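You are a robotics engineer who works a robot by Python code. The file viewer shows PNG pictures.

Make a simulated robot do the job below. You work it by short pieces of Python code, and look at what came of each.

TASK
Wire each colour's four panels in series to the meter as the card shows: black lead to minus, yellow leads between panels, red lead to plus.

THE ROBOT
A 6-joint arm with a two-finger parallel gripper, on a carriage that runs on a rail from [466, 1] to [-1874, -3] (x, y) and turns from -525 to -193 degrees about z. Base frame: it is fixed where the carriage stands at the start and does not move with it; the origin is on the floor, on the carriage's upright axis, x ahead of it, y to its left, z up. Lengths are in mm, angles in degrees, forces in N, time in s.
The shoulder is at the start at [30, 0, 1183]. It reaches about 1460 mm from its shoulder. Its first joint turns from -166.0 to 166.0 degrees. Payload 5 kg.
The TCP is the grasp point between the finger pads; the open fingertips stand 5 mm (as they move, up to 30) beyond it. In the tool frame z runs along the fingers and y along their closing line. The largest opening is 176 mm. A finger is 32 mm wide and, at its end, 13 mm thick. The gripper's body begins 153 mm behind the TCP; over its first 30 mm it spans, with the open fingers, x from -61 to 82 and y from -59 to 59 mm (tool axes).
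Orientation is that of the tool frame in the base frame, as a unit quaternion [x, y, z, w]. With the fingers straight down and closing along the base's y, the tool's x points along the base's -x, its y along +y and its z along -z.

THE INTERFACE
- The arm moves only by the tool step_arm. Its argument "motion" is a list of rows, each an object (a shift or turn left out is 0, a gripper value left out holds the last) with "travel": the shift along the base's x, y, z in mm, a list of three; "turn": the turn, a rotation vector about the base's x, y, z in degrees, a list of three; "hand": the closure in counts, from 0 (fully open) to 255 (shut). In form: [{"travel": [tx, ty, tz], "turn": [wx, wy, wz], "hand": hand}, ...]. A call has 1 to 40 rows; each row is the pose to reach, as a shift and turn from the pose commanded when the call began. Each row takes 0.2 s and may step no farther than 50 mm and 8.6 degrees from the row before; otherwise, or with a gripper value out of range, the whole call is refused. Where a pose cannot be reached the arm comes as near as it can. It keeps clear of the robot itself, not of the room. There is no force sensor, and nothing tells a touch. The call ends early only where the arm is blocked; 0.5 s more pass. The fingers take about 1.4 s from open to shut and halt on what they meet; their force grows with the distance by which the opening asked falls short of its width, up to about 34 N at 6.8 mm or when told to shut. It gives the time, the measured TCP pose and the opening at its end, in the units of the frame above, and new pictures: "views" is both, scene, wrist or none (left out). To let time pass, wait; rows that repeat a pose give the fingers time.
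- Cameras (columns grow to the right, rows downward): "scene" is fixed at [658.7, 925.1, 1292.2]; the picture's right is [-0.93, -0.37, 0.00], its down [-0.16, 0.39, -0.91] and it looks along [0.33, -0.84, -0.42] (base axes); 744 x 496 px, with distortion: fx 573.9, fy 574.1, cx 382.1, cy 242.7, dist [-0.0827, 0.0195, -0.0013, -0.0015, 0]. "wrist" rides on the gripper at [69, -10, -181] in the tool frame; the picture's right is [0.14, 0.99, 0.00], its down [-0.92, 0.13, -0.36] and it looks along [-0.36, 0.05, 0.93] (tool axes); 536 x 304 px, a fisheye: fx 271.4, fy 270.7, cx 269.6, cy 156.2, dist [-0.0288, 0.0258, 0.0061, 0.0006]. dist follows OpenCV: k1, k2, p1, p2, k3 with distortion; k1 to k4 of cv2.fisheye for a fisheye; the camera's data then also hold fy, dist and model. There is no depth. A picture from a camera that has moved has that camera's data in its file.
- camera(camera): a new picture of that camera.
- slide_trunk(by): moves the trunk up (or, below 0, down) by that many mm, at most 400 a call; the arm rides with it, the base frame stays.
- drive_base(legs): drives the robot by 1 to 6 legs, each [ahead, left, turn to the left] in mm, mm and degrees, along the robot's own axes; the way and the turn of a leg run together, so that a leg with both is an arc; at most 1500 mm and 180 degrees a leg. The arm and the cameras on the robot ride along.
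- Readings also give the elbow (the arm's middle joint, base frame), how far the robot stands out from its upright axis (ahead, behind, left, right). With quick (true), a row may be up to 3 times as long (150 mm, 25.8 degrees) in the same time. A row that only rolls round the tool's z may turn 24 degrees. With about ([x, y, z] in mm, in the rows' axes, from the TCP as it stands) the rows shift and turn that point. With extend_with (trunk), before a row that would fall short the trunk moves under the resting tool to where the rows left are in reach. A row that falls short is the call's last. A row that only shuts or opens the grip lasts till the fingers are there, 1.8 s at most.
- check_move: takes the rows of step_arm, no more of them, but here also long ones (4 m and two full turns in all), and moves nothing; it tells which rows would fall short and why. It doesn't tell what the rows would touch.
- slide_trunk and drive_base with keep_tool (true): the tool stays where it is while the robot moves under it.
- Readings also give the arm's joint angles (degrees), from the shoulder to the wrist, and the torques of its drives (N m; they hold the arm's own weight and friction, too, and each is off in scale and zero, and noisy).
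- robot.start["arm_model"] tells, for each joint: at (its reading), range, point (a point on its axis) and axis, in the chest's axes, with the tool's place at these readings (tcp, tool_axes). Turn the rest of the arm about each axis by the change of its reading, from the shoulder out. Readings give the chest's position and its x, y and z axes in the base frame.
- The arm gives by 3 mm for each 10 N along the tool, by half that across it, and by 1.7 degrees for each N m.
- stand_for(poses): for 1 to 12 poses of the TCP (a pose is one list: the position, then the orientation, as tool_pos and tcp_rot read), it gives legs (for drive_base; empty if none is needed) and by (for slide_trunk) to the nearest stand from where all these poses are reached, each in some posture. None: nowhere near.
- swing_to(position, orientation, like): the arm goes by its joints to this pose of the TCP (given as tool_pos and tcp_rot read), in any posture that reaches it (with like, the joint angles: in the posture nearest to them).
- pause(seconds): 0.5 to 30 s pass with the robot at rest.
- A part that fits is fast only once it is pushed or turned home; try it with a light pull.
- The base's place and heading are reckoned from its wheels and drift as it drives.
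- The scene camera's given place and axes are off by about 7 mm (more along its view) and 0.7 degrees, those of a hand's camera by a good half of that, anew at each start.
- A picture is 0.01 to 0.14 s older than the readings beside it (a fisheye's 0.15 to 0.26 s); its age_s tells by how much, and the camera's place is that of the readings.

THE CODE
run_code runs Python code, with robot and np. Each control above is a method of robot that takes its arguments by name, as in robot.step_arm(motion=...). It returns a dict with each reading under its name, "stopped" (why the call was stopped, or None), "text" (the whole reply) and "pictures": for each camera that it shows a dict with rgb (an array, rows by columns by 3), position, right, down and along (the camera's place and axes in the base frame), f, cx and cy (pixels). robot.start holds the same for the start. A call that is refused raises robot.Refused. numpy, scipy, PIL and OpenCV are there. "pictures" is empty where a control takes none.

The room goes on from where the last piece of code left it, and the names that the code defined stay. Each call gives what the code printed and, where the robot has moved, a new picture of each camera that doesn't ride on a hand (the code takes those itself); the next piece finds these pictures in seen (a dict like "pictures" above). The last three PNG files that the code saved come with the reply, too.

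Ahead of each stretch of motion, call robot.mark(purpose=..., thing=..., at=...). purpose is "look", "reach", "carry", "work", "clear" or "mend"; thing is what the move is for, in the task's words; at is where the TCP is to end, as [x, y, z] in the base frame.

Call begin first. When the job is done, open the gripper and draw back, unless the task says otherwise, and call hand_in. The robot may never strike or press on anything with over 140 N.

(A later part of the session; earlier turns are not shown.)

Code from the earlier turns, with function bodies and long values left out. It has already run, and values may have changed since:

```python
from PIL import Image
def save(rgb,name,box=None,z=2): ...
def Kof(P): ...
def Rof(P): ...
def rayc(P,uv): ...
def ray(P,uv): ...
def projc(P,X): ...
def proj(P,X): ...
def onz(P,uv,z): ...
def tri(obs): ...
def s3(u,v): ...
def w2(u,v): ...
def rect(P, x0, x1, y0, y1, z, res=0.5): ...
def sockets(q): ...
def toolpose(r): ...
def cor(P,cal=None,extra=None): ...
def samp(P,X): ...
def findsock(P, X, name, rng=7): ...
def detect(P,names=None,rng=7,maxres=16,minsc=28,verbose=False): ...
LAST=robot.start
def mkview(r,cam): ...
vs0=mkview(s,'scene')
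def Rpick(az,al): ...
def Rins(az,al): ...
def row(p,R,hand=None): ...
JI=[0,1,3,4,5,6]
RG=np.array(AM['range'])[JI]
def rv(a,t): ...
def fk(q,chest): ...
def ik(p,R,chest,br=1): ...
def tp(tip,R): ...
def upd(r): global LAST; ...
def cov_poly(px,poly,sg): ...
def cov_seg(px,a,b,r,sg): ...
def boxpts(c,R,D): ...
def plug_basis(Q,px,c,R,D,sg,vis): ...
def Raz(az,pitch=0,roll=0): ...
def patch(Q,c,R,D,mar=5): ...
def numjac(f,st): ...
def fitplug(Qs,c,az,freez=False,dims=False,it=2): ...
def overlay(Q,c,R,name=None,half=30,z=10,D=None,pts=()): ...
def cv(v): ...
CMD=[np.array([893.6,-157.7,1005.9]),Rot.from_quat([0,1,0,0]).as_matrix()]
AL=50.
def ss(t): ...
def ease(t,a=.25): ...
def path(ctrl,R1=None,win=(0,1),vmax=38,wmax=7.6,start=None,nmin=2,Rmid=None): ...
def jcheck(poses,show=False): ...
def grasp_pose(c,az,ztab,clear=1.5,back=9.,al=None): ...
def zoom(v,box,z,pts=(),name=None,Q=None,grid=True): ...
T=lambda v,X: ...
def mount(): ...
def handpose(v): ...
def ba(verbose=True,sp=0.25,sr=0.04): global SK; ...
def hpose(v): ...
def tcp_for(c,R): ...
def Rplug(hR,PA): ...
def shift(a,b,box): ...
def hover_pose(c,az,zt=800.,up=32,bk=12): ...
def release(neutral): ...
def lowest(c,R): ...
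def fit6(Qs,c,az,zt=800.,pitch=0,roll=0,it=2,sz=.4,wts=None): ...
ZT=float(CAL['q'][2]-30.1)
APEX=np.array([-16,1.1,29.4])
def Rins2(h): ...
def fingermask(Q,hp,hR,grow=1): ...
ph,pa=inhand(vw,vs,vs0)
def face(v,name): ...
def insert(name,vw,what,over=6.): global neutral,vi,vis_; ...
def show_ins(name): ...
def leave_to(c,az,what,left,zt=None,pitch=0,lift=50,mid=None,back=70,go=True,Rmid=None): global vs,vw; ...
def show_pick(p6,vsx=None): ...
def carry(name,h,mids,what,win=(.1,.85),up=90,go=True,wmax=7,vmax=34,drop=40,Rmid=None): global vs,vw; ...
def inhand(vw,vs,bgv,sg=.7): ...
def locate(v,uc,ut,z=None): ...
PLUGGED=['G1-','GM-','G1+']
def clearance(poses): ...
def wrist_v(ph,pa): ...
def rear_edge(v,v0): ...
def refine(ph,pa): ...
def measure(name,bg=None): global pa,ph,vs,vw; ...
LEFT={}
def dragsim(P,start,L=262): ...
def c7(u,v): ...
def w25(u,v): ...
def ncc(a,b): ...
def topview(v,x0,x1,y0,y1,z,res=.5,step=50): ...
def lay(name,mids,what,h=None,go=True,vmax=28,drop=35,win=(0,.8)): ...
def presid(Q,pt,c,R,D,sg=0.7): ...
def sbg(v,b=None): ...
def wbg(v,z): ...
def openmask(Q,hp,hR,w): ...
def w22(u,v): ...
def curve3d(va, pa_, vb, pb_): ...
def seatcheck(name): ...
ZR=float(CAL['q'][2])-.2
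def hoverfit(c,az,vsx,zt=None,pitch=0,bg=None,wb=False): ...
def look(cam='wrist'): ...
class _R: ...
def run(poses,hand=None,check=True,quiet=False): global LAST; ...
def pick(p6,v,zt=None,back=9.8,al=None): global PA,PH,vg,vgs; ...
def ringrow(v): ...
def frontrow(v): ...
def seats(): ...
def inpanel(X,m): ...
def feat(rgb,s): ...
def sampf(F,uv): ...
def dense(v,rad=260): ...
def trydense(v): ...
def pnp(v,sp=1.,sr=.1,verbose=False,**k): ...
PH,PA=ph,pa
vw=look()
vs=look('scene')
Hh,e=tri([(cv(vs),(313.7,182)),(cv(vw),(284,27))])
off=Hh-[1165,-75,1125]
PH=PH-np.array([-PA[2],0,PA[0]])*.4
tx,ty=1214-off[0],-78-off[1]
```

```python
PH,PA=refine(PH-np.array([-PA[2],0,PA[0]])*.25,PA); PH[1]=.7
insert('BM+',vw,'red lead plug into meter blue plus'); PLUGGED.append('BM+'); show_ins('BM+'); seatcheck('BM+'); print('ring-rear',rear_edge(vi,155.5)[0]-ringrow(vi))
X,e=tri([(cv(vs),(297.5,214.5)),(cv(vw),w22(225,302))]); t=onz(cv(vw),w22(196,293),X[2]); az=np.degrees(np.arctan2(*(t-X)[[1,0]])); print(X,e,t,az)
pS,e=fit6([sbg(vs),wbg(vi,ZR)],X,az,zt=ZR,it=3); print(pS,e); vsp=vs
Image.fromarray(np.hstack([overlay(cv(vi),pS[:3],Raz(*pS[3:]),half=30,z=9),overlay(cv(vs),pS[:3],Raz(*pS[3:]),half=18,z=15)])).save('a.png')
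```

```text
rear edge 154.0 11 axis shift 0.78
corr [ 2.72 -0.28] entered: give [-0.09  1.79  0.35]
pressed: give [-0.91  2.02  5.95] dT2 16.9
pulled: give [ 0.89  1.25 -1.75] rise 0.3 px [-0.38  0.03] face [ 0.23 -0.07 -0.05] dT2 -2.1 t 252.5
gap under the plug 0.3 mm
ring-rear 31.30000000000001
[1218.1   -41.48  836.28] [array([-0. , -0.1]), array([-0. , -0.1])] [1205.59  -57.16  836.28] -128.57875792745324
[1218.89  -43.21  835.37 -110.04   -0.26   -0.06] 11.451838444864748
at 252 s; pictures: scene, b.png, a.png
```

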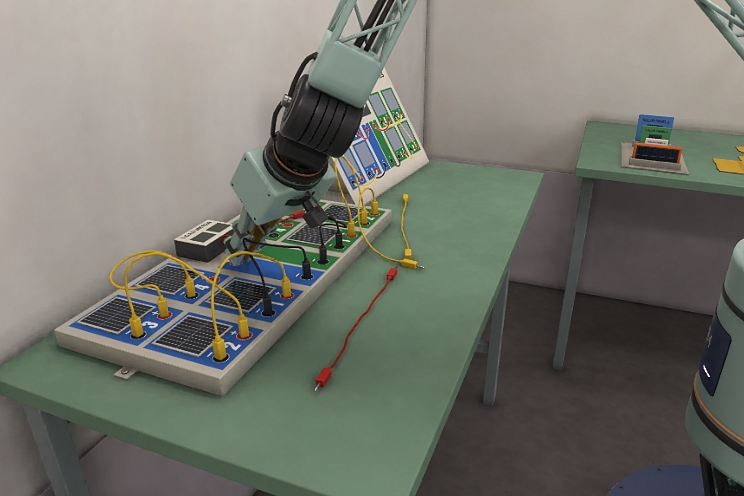

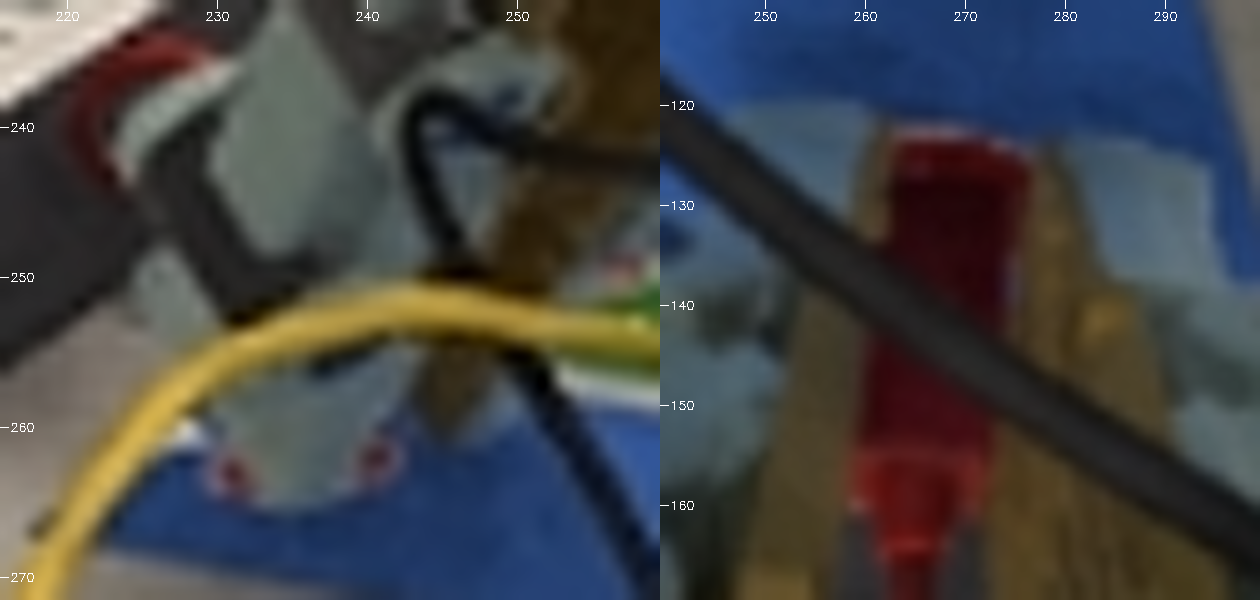

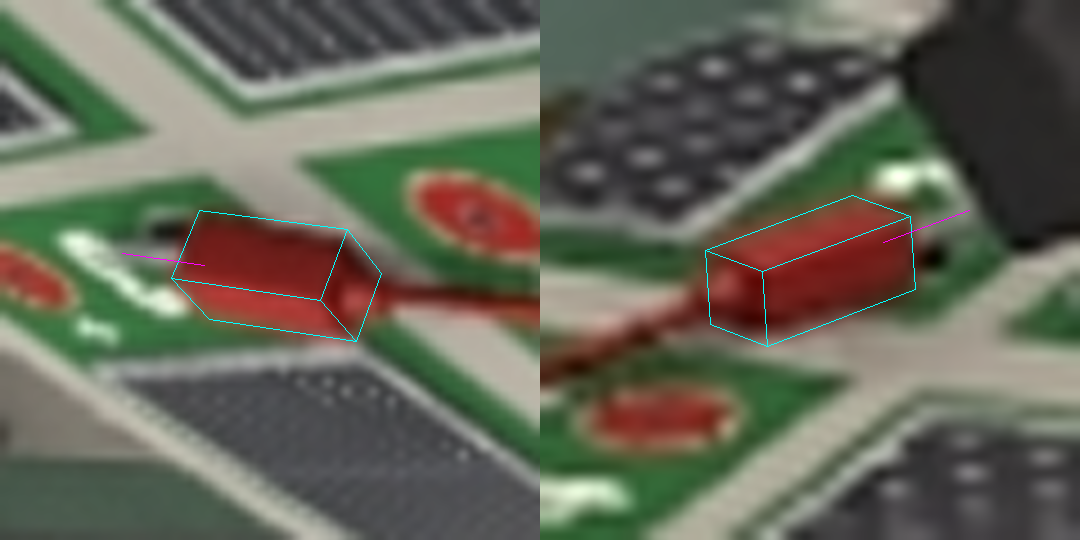

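```python
OPEN=212
LOOPG=np.array([(1079,-1,870),(1088,5,910),(1100,5,950),(1112,-33,975),(1100,-70,950),(1088,-68,910)],float)
_clr=clearance
def clear2(P,X):
    boxes=[([-50,-59,-250],[50,59,-153]),([-61,-20,-215],[85,25,-165]),([-19,-44,-65],[19,44,-2]),([-16,-29,-2],[16,29,29]),([-16,-48,-110],[16,48,-65]),([-16,-55,-153],[16,55,-110])]
    return [int(min(np.linalg.norm(np.maximum(np.maximum(np.array(a)-(X-p)@R,(X-p)@R-np.array(b)),0),axis=1).min() for a,b in boxes)) for p,R in P]
P=leave_to(pS[:3],-101.5,'','',zt=ZR,go=False,lift=55,back=60,mid=[1230,90,990]); print(); clearance(P[2:]); print(clear2(P,LOOPG),max((p-R_[:,2]*333)[0] for p,R_ in P))
leave_to(pS[:3],-101.5,'red lead, second plug','red lead plug in meter blue plus',zt=ZR,lift=55,back=60,mid=[1230,90,990])
p6=hoverfit(pS[:3],pS[3],vsp,zt=ZR,bg=vs0,wb=True)
```

```text
rows 23 min [-22.03  37.48  63.37 -99.6   24.56 -48.26] max [-13.78  61.66 110.49 -26.93  85.41 135.4 ] step [ 0.97  2.43  3.49 14.45  5.17 20.97]
[1221.27  181.82  862.24];[1209.09  185.09  886.61];[1203.32  181.03  911.99];[1203.26  176.61  920.16];[1203.81  172.18  924.93];[1204.73  166.77  928.79];[1206.02  160.18  932.08];[1207.61  152.45  934.8 ];[1209.4   143.66  936.91];[1211.34  133.9   938.42];[1213.32  123.29  939.32];[1215.28  111.94  939.6 ];[1217.14  100.    939.24];[1218.83   87.62  938.23];[1220.3    74.95  936.54];[1221.49   62.16  934.17];[1222.35   49.43  931.08];[1222.87   36.94  927.22];[1223.06   24.64  922.45];[1223.28   10.25  914.82];[1223.52  -10.79  894.71];[1223.14  -21.85  869.63];[1222.83  -23.81  860.67];
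{'BM+': 46, 'wall': 64}
[158, 160, 155, 148, 142, 136, 132, 128, 126, 126, 124, 122, 119, 113, 103, 95, 90, 87, 83, 81, 82, 86, 88] 1277.8679340226495
rows 23 min [-22.03  37.48  63.37 -99.6   24.56 -48.26] max [-13.78  61.66 110.49 -26.93  85.41 135.4 ] step [ 0.97  2.43  3.49 14.45  5.17 20.97]
t 258.4 pos [1225.5, -11.2, 890.8] err [-0.85  0.83 -1.03] [-0.2   0.12 -0.01] w 30.1 stop None
pnp 4 [-0.64  1.03  0.18 -0.09  0.03  0.12] rms 0.05
dense [-0.42  1.21  0.24 -0.09  0.03 -0.04] 5357
[1218.39  -43.55  835.65 -115.37   -0.47    4.23] 11.1 hand-cmd [-1.19  1.46 -1.24]
at 258 s; pictures: scene, a.png, b.png
```

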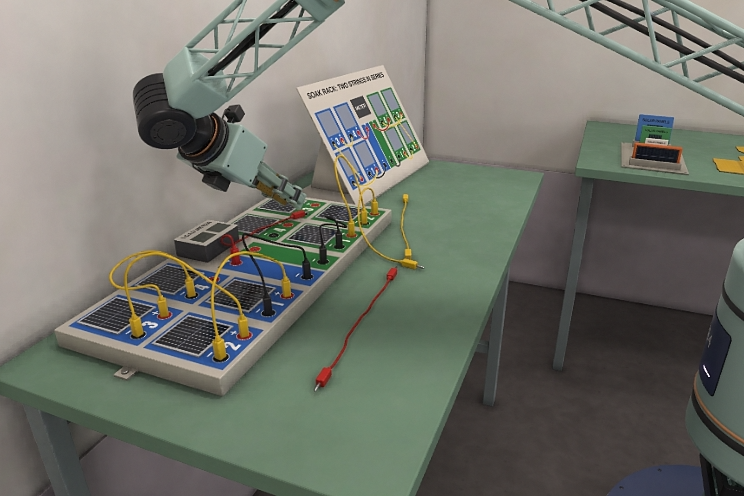

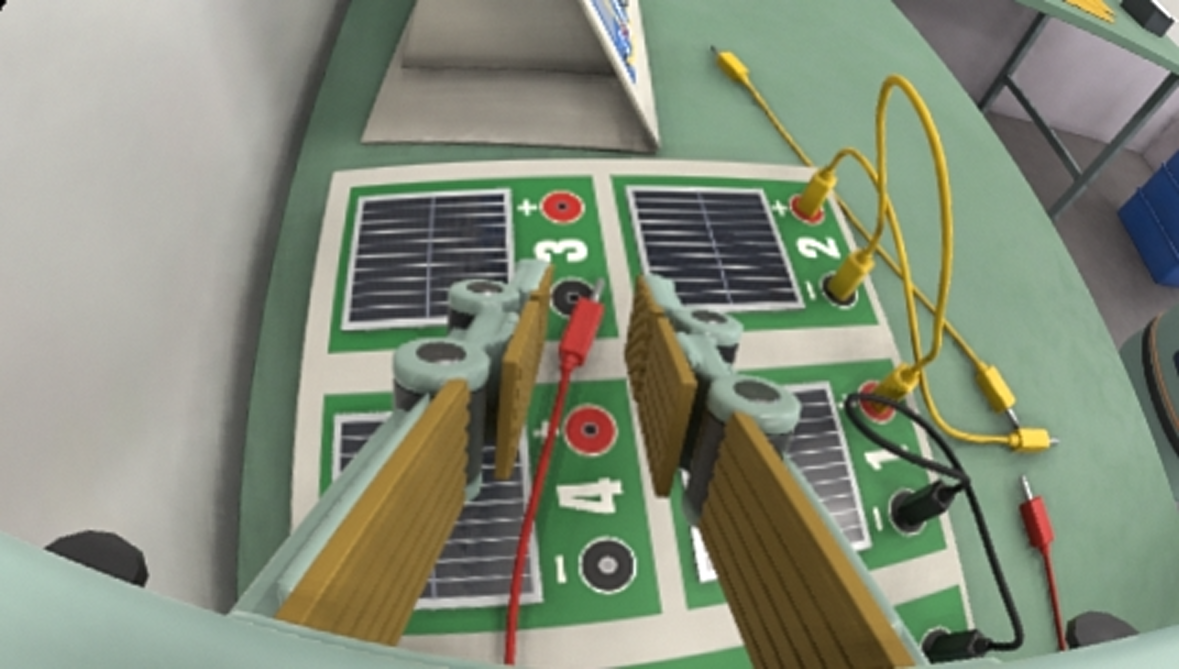

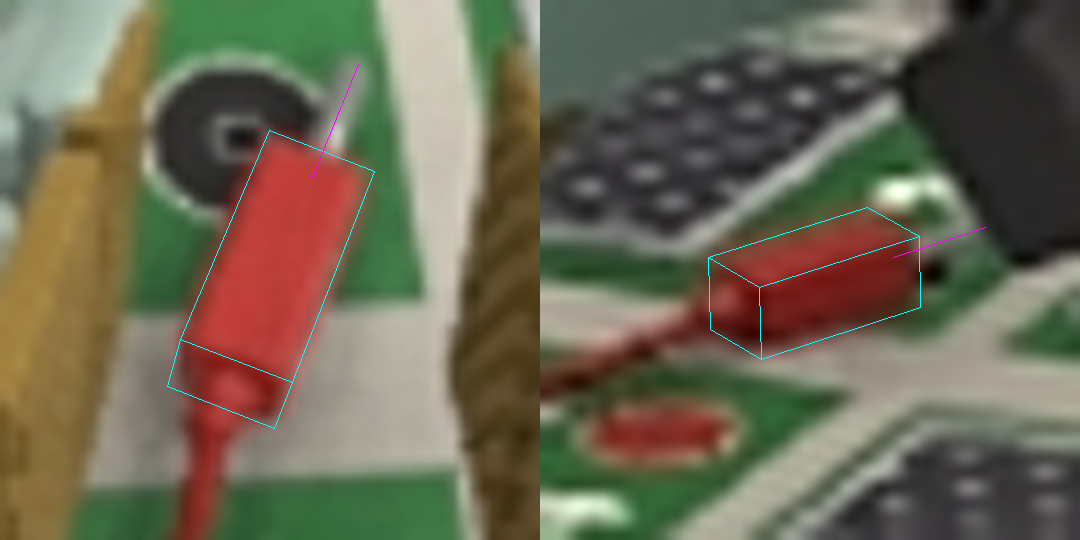

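```python
p6[3]=-106.5; p6[4]=0; p6[2]=835.6
pick(p6,vw,zt=ZR); BG=vs
mids=[[1205,60,975],[1170,225,985]]
for Rm in (None,Rins(80,80)):
    P=carry('B4+',36,mids,'',go=False,up=70,wmax=6.5,win=(.05,.8),Rmid=Rm); print(); clearance(P); print(clear2(P,LOOPG),max((p-R_[:,2]*333)[0] for p,R_ in P))
carry('B4+',36,mids,'red lead plug to blue panel 4 plus',up=70,wmax=6.5,win=(.05,.8),Rmid=Rm)
```

```text
t 260.6 pos [1225.8, -23.0, 862.1] err [-0.85  0.9  -0.6 ] [-0.11  0.11 -0.05] w 12.2 stop None
PH [-5.82  1.05 34.21] alpha 50.0 n 2 off [-0.95  1.17 -0.75] [-0.63  0.92 -1.16]
rows 20 min [ -12.74   34.96   61.03  -42.2    16.7  -138.87] max [ -6.4   64.9  111.23 115.77  86.31 -38.54] step [ 1.27  3.63  3.74 31.68  6.4  28.6 ]
[1219.  -45.  844.];[1216.  -39.  868.];[1211.  -23.  888.];[1208.  -10.  898.];[1205.    5.  907.];[1202.   21.  915.];[1199.   38.  922.];[1197.   57.  927.];[1195.   76.  932.];[1193.   95.  936.];[1193.  115.  938.];[1193.  134.  940.];[1193.  152.  940.];[1195.  170.  939.];[1197.  186.  937.];[1200.  202.  934.];[1205.  223.  923.];[1213.  242.  899.];[1218.  249.  876.];[1219.  249.  868.];
{'meter': 40, 'B4-': 36, 'BM+': 17, 'wall': 40}
[97, 86, 74, 67, 63, 64, 70, 80, 92, 106, 118, 129, 137, 142, 138, 126, 112, 109, 104, 100] 1298.8742028592949
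rows 21 min [ -12.7    35.58   61.03  -42.2    18.66 -138.87] max [ -3.79  64.9  111.27 115.77  85.96 -45.  ] step [ 1.52  3.86  3.57 23.64  4.99 17.65]
[1219.  -45.  844.];[1216.  -39.  867.];[1212.  -25.  885.];[1209.  -12.  895.];[1206.    0.  902.];[1203.   15.  909.];[1201.   31.  916.];[1198.   48.  923.];[1195.   67.  928.];[1193.   86.  933.];[1192.  105.  937.];[1191.  125.  940.];[1191.  143.  941.];[1192.  161.  942.];[1194.  177.  940.];[1196.  191.  938.];[1200.  205.  934.];[1205.  223.  923.];[1213.  242.  899.];[1218.  249.  876.];[1219.  249.  868.];
{'meter': 40, 'B4-': 36, 'BM+': 17, 'wall': 40}
[97, 86, 75, 69, 64, 61, 61, 66, 74, 87, 102, 117, 130, 129, 123, 120, 114, 111, 109, 104, 100] 1298.8761976280812
rows 21 min [ -12.7    35.58   61.03  -42.2    18.66 -138.87] max [ -3.79  64.9  111.27 115.77  85.96 -45.  ] step [ 1.52  3.86  3.57 23.64  4.99 17.65]
t 265.5 pos [1195.6, 232.9, 890.5] err [-2.53  0.25  0.36] [-0.12  0.39  0.07] w 12.2 stop None
pnp 2 [ 0.29 -0.94 -0.58  0.01 -0.02  0.06] rms 0.03
dense [ 0.51 -0.99  0.    0.05 -0.07 -0.01] 12272
in-hand shift (h, axis, pitch) [-0.67 -1.07 -0.22] rms 5.7 npx 146
rear edge 155.5 15 axis shift 0.86
tip-sock [-2.72 -1.16  6.86] [-0.01 -0.   -1.  ] hand-cmd [-1.73 -0.67 -1.67] ph [-5.48  1.1  33.65]
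at 266 s; pictures: scene, c.png, a.png
```

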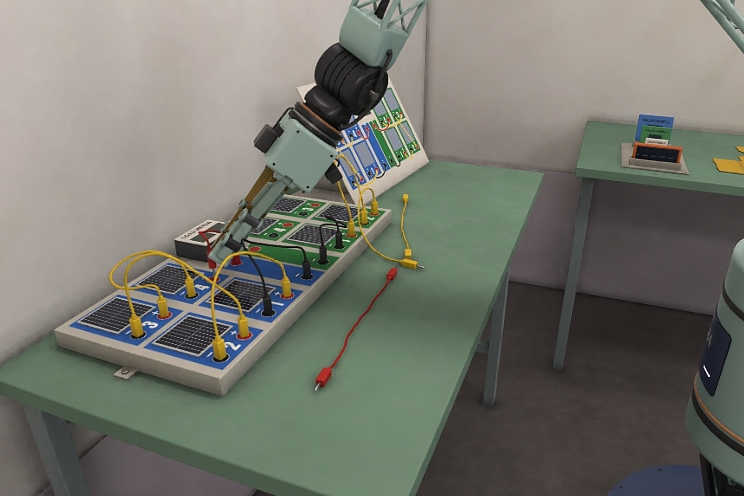

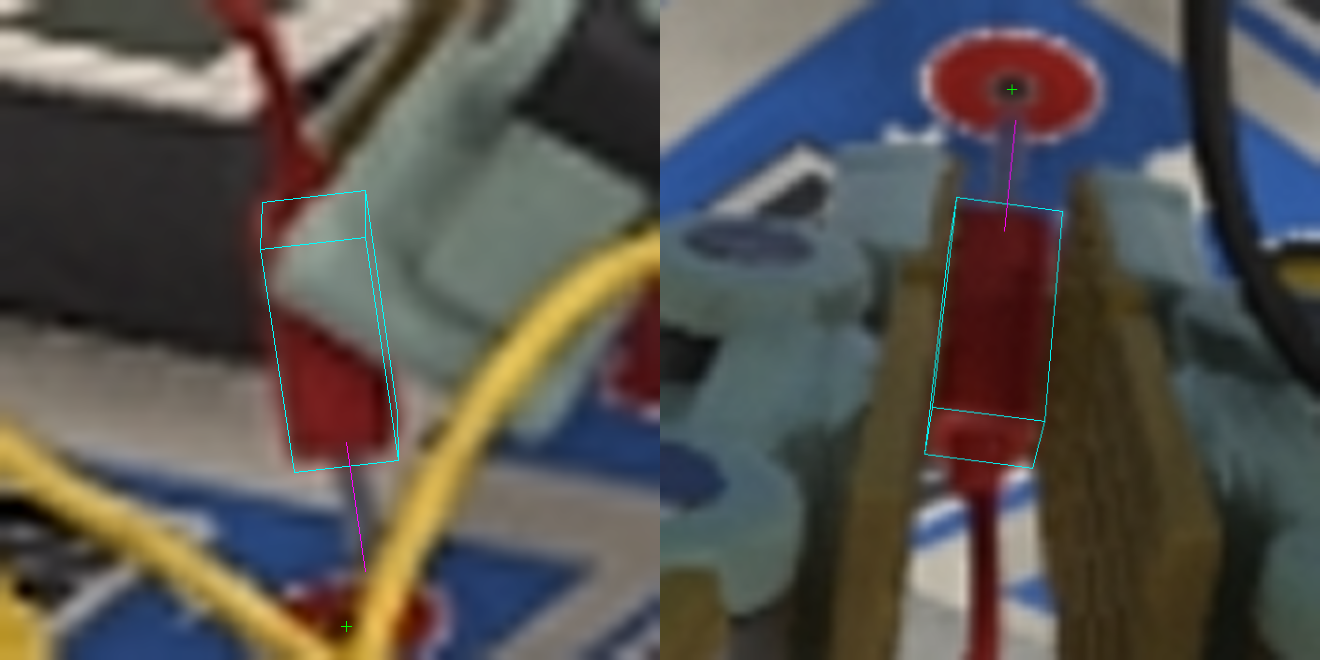

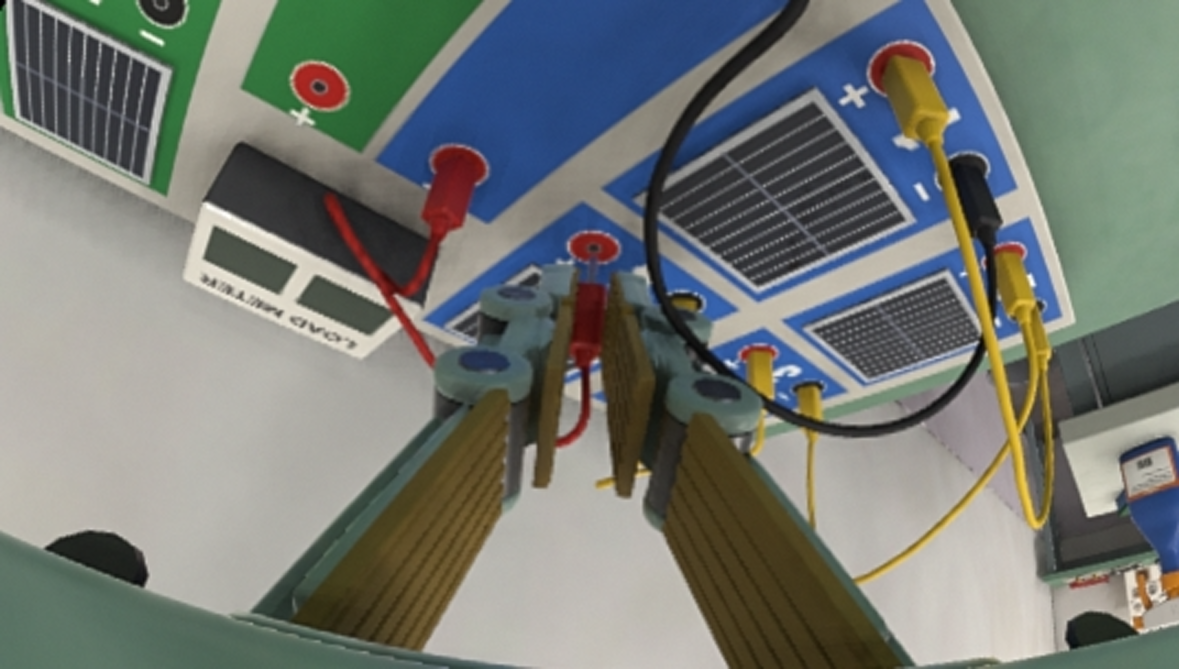

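```python
PH,PA=ph,pa; PH[1]=.9
insert('B4+',vw,'red lead plug into blue panel 4 plus'); PLUGGED.append('B4+'); show_ins('B4+'); seatcheck('B4+')
print(rear_edge(vi,156)[0]-ringrow(vi))
```

```text
corr [2.58 1.32] entered: give [1.12 0.44 1.08]
pressed: give [-0.35 -0.36  5.58] dT2 11.9
pulled: give [ 0.95  0.78 -2.22] rise 0.2 px [-0.15  0.02] face [-0.33  0.12  0.77] dT2 -6.8 t 268.3
gap under the plug 1.0 mm
32.05
at 268 s; pictures: scene, b.png
```

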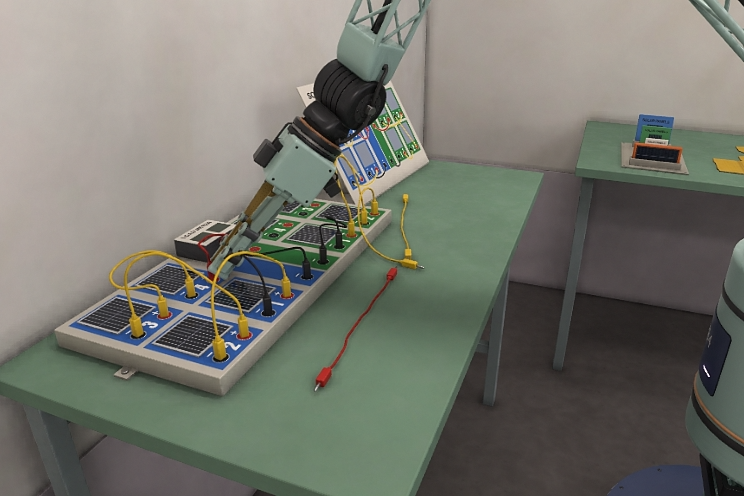

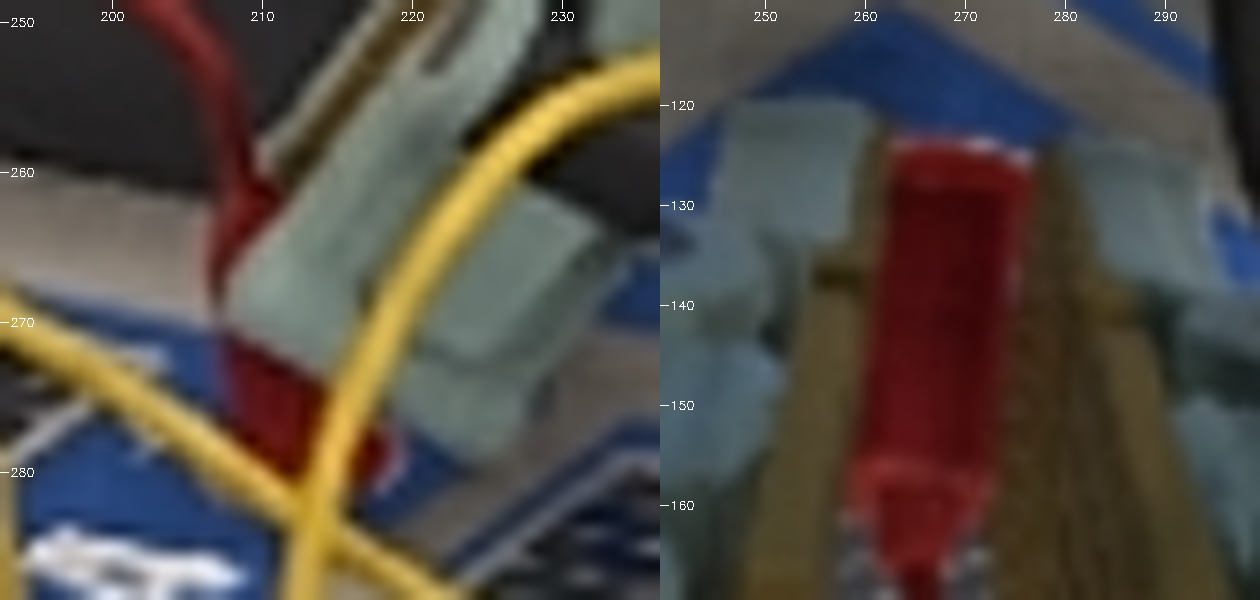

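```python
import inspect
print(LEFT, PLUGGED, OPEN)
v=look('scene'); zoom(v,(320,160,460,300),8,name='a.png')
```

```text
{'Y3a': array([841.07,  91.15, 805.57, -86.11]), 'Y4a': array([875.43, 109.47, 805.57, -90.1 ]), 'Y5a': array([911.97, 139.66, 805.57, -91.37]), 'Y6a': array([1026.15,  176.02,  805.57,  -87.55]), 'R2a': array([965.64,  79.1 , 805.57, -85.5 ]), 'Y3b': array([827.75, 398.77, 805.57,  92.05]), 'Y4b': array([880.32, 417.02, 805.57,  88.45]), 'Y5b': array([924.69, 446.83, 805.57,  87.09]), 'Y6b': array([1017.28,  483.18,  805.57,   91.15]), 'R2b': array([948.75, 384.93, 805.57,  92.48])} ['G1-', 'GM-', 'G1+', 'G2-', 'G2+', 'BM-', 'B1-', 'B3+', 'B4-', 'B2+', 'B3-', 'B1+', 'B2-', 'BM+', 'B4+'] 212
at 268 s; pictures: a.png
```

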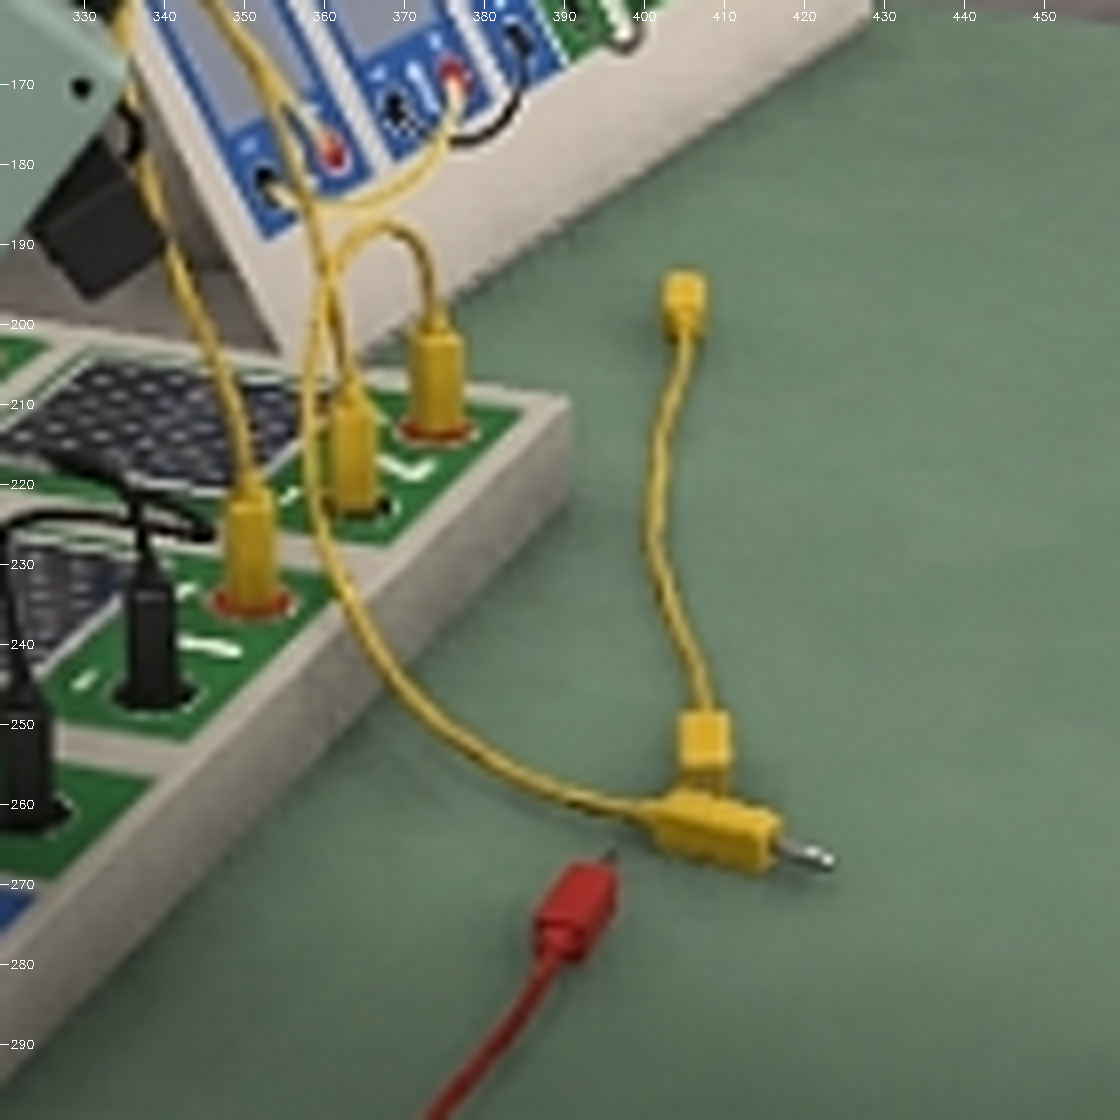

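```python
v=look('scene'); VY=v
p6,e=fit6([cv(v)],[965,-8,805.6],109,zt=ZT); print(p6,e)
p6f,e=fit6([cv(v)],[1069,-297,805.6],-73,zt=ZT); print(p6f,e)
pA,e=fit6([cv(v)],[950,32,807],173,zt=ZT); print(pA,e)
Image.fromarray(np.hstack([overlay(cv(v),p6[:3],Raz(*p6[3:]),half=22,z=14),overlay(cv(v),pA[:3],Raz(*pA[3:]),half=22,z=14)])).save('b.png')
print(AL,APEX,RG,JI,LAST['joint angles'])
OPEN=212
for azp in (109,102):
    P=leave_to(p6[:3],azp,'x','y',go=False,lift=90,mid=[1020,130,1040]); print(); clearance(P); print(clear2(P,LOOPG))
```

```text
[964.39  -5.31 806.13 108.34   2.27  -0.34] 15.410953708697365
[1067.51 -291.86  806.79  -71.66   -3.39   -4.62] 10.205266027793703
[948.22  30.42 806.14 166.5    2.05   1.01] 11.473159724495225
50.0 [-16.    1.1  29.4] [[-164.  164.]
 [ -84.  118.]
 [   2.  147.]
 [-164.  164.]
 [-115.  115.]
 [-172.  172.]] [0, 1, 3, 4, 5, 6] [-8.7, 43.2, 0.0, 110.9, 121.5, 20.2, -144.6]
rows 24 min [  -8.7    31.72   99.95   33.47   17.62 -144.6 ] max [ 20.35  50.04 114.21 121.5   73.26  25.71] step [ 2.25  3.33  1.52 19.02  4.46 24.67]
[1220.83  249.94  862.67];[1208.73  241.31  886.63];[1191.93  229.18  917.76];[1178.04  217.36  936.04];[1168.37  208.43  944.91];[1159.32  199.91  951.05];[1149.48  190.64  956.15];[1138.88  180.59  960.14];[1127.61  169.73  962.97];[1115.79  158.11  964.6 ];[1103.52  145.75  964.97];[1090.97  132.71  964.07];[1078.27  119.09  961.9 ];[1065.57  105.01  958.46];[1053.05   90.59  953.77];[1040.85   76.    947.87];[1029.14   61.46  940.81];[1018.05   47.17  932.66];[1007.74   33.41  923.49];[997.85  19.59 912.69];[986.75   2.23 895.93];[975.86 -17.75 866.88];[971.55 -24.68 840.11];[970.84 -24.03 830.77];
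{'meter': 37, 'G1+': 64, 'G2-': 49, 'G2+': 60, 'B4-': 36, 'B1+': 65, 'BM+': 9, 'B4+': 0}
[92, 94, 102, 116, 128, 125, 121, 117, 111, 102, 90, 80, 73, 71, 75, 76, 70, 59, 49, 50, 49, 47, 49, 49]
rows 25 min [  -8.7    31.48  103.79   37.23   17.83 -144.6 ] max [ 21.88  48.67 114.22 121.5   69.35  26.06] step [ 2.26  3.26  1.56 17.02  3.97 22.68]
[1220.9   250.    862.54];[1208.99  241.49  886.1 ];[1192.52  229.65  916.81];[1178.9   218.06  935.24];[1169.55  209.38  944.22];[1161.03  201.28  950.34];[1151.83  192.56  955.44];[1141.9   183.13  959.55];[1131.31  172.98  962.61];[1120.16  162.12  964.58];[1108.55  150.58  965.41];[1096.59  138.41  965.09];[1084.41  125.67  963.6 ];[1072.14  112.46  960.96];[1059.92   98.88  957.17];[1047.89   85.06  952.26];[1036.2    71.16  946.26];[1024.97   57.35  939.22];[1014.35   43.84  931.21];[1004.46   30.87  922.3 ];[994.8   17.54 911.63];[983.87   0.69 895.06];[973.11 -18.73 866.35];[969.05 -25.37 839.96];[968.51 -24.67 830.77];
{'meter': 37, 'G2-': 58, 'G2+': 64, 'B4-': 36, 'B1+': 65, 'BM+': 9, 'B4+': 0}
[92, 94, 101, 115, 125, 125, 121, 118, 113, 105, 94, 84, 77, 74, 76, 79, 76, 68, 56, 51, 54, 57, 57, 60, 60]
at 268 s; pictures: b.png
```

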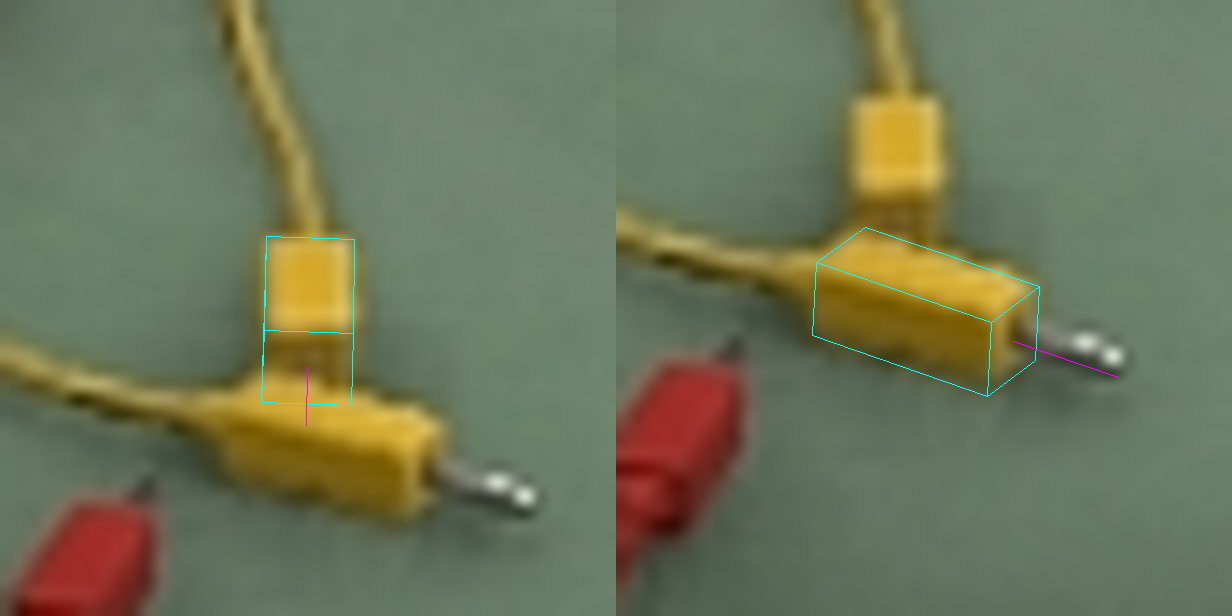

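```python
cY=p6[:3].copy()
leave_to(cY,104,'yellow lead plug for green panel 3 plus','red lead plug in blue panel 4 plus',lift=90,mid=[1020,130,1040])
p6=hoverfit(cY,108,VY); save(vw['rgb'],'a.png',None,2.2)
```

```text
rows 25 min [  -8.7    31.55  102.72   36.13   17.79 -144.6 ] max [ 21.46  49.06 114.21 121.5   70.45  25.99] step [ 2.24  3.24  1.56 17.27  4.06 22.82]
t 274.9 pos [969.7, -35.1, 861.0] err [-1.37  1.56 -0.93] [ 0.35  0.06 -0.01] w 30.1 stop None
pnp 2 [-1.62  0.03  0.71 -0.47 -0.11 -0.38] rms 0.08
dense [-1.75  0.   -0.11  0.09 -0.03  0.08] 5899
[965.23  -7.17 805.37 109.5    1.53   0.1 ] 12.3 hand-cmd [-2.01  0.68 -1.65]
at 275 s; pictures: scene, b.png, a.png
```

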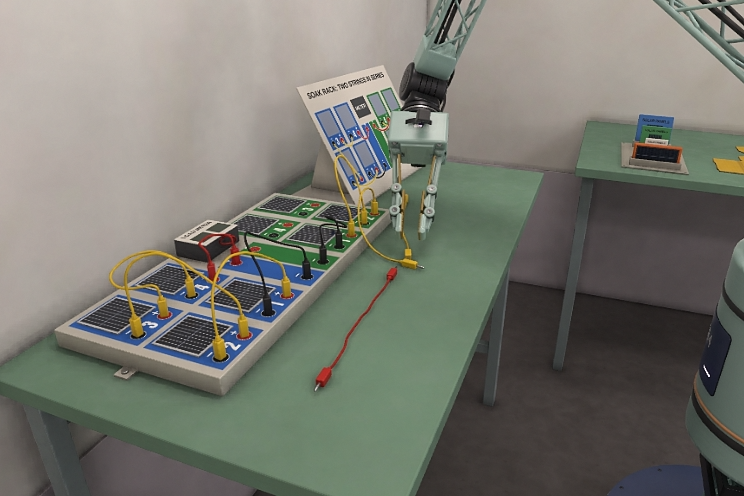

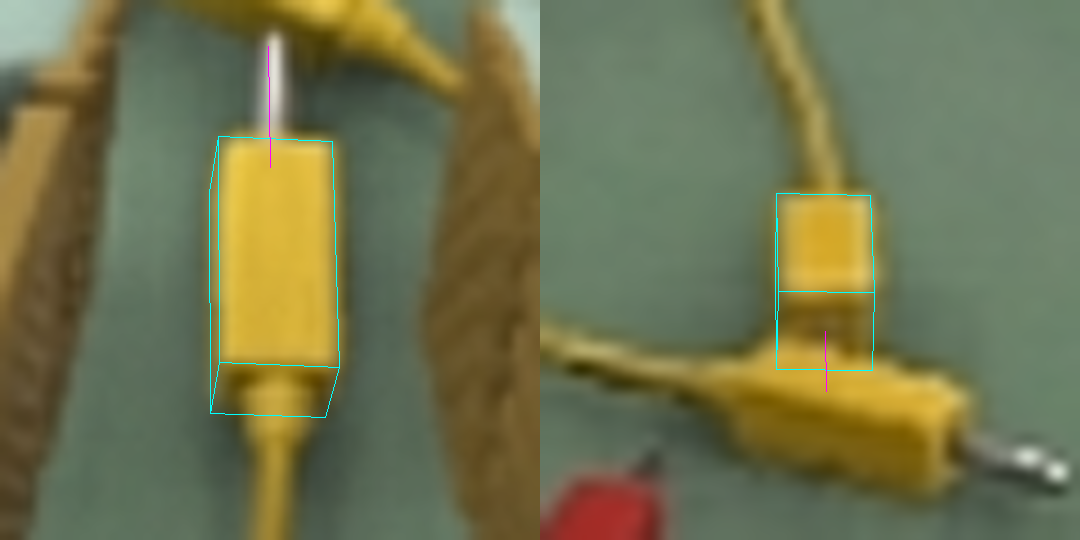

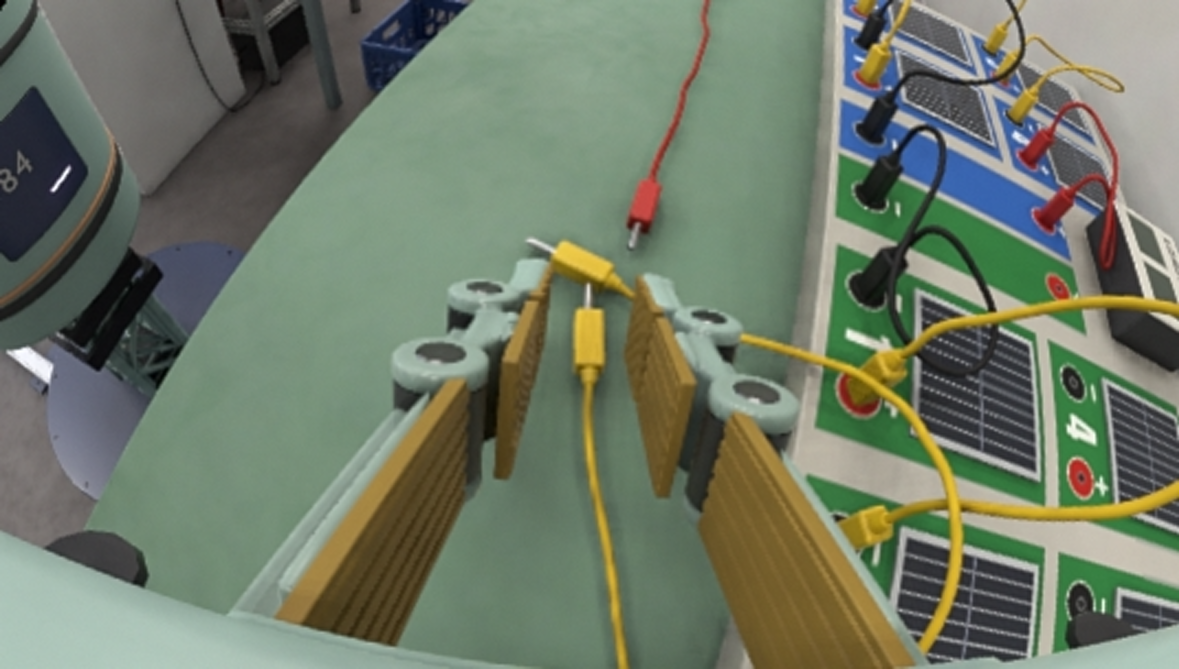

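```python
p6[4]=0; p6[3]=106.5
pick(p6,vw); print(LAST['grip_width'])
Image.fromarray(np.hstack([zoom(vg,(230,100,310,180),8),zoom(vgs,(370,210,450,290),8)])).save('b.png')
for h in (20,25):
    P=carry('G3+',h,[[1000,-110,1010],[1130,-150,960]],'x',go=False,up=110); print(); clearance(P); print(clear2(P,LOOPG))
```

```text
t 276.8 pos [971.1, -27.1, 831.0] err [-0.94  2.05 -1.84] [ 0.19  0.11 -0.14] w 11.6 stop None
PH [-6.18  1.05 33.91] alpha 50.0 n 2 off [-1.61  0.54 -0.91] [-1.56  1.68 -1.57]
11.6
rows 23 min [  16.6    31.91  100.17   27.95   21.52 -137.19] max [ 21.09  51.7  114.6  106.18  72.08  25.33] step [ 0.54  2.82  1.53 16.03  4.64 21.66]
[967.  -8. 815.];[967. -11. 840.];[970. -20. 872.];[976. -35. 898.];[983. -46. 912.];[991. -55. 920.];[999. -64. 928.];[1009.  -73.  934.];[1020.  -82.  938.];[1032.  -90.  942.];[1045.  -98.  944.];[1059. -105.  944.];[1073. -110.  944.];[1088. -116.  943.];[1103. -120.  940.];[1118. -123.  937.];[1132. -125.  934.];[1147. -126.  929.];[1161. -127.  924.];[1179. -127.  916.];[1204. -124.  897.];[1218. -122.  876.];[1219. -121.  868.];
{'card': 17, 'G1+': 67, 'G2-': 45, 'G2+': 47}
[46, 52, 56, 59, 60, 58, 54, 51, 49, 44, 35, 28, 24, 23, 22, 25, 26, 24, 28, 36, 40, 41, 40]
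rows 24 min [  17.88   32.55   99.95   28.57   25.08 -133.05] max [ 21.1   51.7  112.88  96.85  72.33  25.3 ] step [ 0.53  2.74  1.33 12.39  4.1  18.02]
[967.  -8. 815.];[967. -11. 839.];[970. -20. 870.];[976. -34. 897.];[983. -45. 910.];[989. -54. 919.];[997. -63. 926.];[1006.  -71.  932.];[1017.  -80.  937.];[1028.  -88.  941.];[1040.  -95.  943.];[1052. -102.  944.];[1066. -108.  945.];[1079. -113.  944.];[1093. -118.  942.];[1108. -121.  940.];[1122. -124.  937.];[1136. -126.  933.];[1149. -127.  929.];[1163. -127.  924.];[1180. -127.  915.];[1205. -124.  896.];[1218. -121.  876.];[1219. -121.  868.];
{'card': 15, 'G1+': 67, 'G2-': 45, 'G2+': 47}
[46, 52, 55, 59, 59, 58, 55, 52, 50, 48, 39, 32, 26, 24, 24, 24, 28, 29, 28, 33, 41, 47, 49, 49]
at 277 s; pictures: scene, b.png
```

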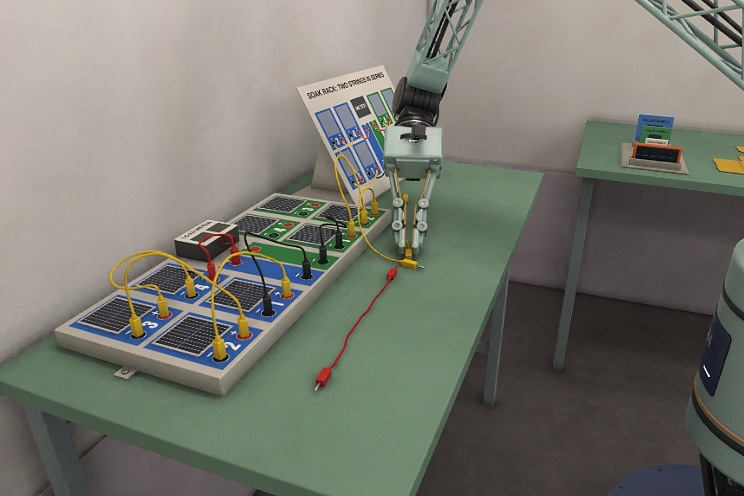

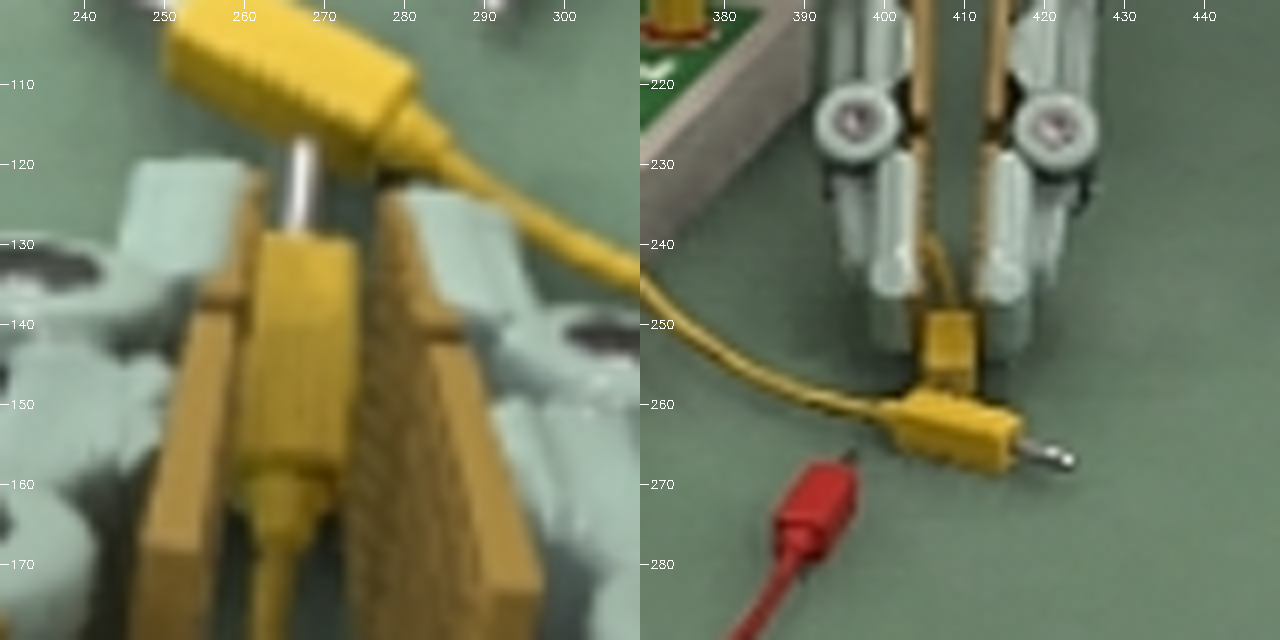

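```python
Ri=Rins2(22)
def show(P):
    print(';'.join(str((q+Rq@PH).round().astype(int).tolist()) for q,Rq in P))
P=path([CMD[0]+[2,-8,110]]+[tcp_for(m,Ri) for m in ([990,-240,1080],[1050,-290,1270],[1190,-160,1190],[1165,30,1150],[1158,112,1125])],Ri,win=(.08,.7),vmax=36,wmax=7)
print(jcheck(P,True)); show(P); clearance(P); print(clear2(P,LOOPG))
st=(P[-1][0],Ri); hov=SK['G3+']+[0,0,38]
P2=path([tcp_for(c,Ri) for c in ([1158,112,1075],[1175,40,1020],[1205,-90,975],hov+[0,0,35],hov)],Ri,start=st,vmax=28); show(P2); clearance(P2); print(clear2(P2,LOOPG))
```

```text
rows 30 min [ -1.97  16.32  95.68  23.15  15.9  -77.93] max [ 24.39  51.7  113.82  53.49  75.49  25.43] step [ 3.1   2.57  2.02  6.46  3.82 10.02]
True
[967, -9, 815];[967, -17, 840];[968, -32, 871];[969, -51, 901];[972, -71, 929];[975, -91, 955];[980, -107, 976];[985, -123, 997];[991, -138, 1018];[998, -151, 1038];[1006, -163, 1057];[1015, -172, 1075];[1024, -179, 1092];[1034, -184, 1107];[1045, -187, 1122];[1056, -187, 1134];[1067, -185, 1145];[1078, -180, 1155];[1089, -173, 1163];[1100, -163, 1169];[1112, -149, 1174];[1128, -122, 1177];[1142, -89, 1174];[1151, -56, 1168];[1157, -23, 1161];[1161, 11, 1153];[1162, 45, 1144];[1161, 79, 1135];[1159, 104, 1127];[1158, 112, 1125]
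{'G1+': 67, 'G2-': 45, 'G2+': 47}
[47, 54, 62, 67, 77, 86, 100, 111, 125, 141, 158, 174, 188, 202, 213, 221, 225, 226, 225, 221, 216, 204, 192, 183, 177, 172, 169, 172, 178, 181]
[1158, 111, 1118];[1160, 104, 1098];[1164, 88, 1076];[1169, 68, 1057];[1174, 46, 1040];[1179, 24, 1024];[1185, 2, 1008];[1190, -21, 992];[1196, -42, 976];[1202, -64, 958];[1207, -84, 940];[1212, -101, 919];[1217, -115, 895];[1219, -121, 875];[1219, -121, 868]
{'card': 16}
[175, 157, 132, 108, 88, 73, 58, 45, 32, 26, 39, 37, 40, 44, 44]
at 277 s; pictures: none, as the robot has not moved
```

```python
Ri=Rins2(20)
P=path([CMD[0]+[2,-8,110]]+[tcp_for(m,Ri) for m in ([990,-240,1080],[1050,-290,1280],[1195,-160,1200],[1165,30,1150],[1158,112,1125])],Ri,win=(.08,.7),vmax=36,wmax=7)
robot.mark(purpose='carry',thing='yellow lead to green panel 3 plus',at=tcp_for(SK['G3+']+[0,0,38],Ri).tolist())
run(P); vw=look(); vs=look('scene'); save(vw['rgb'],'a.png',None,2.2); zoom(vs,(170,40,420,300),4,name='b.png')
```

```text
t 283.3 pos [1131.8, 101.9, 1146.8] err [-1.63 -0.04 -0.2 ] [0.13 0.46 0.31] w 11.6 stop None
at 283 s; pictures: scene, a.png, b.png
```

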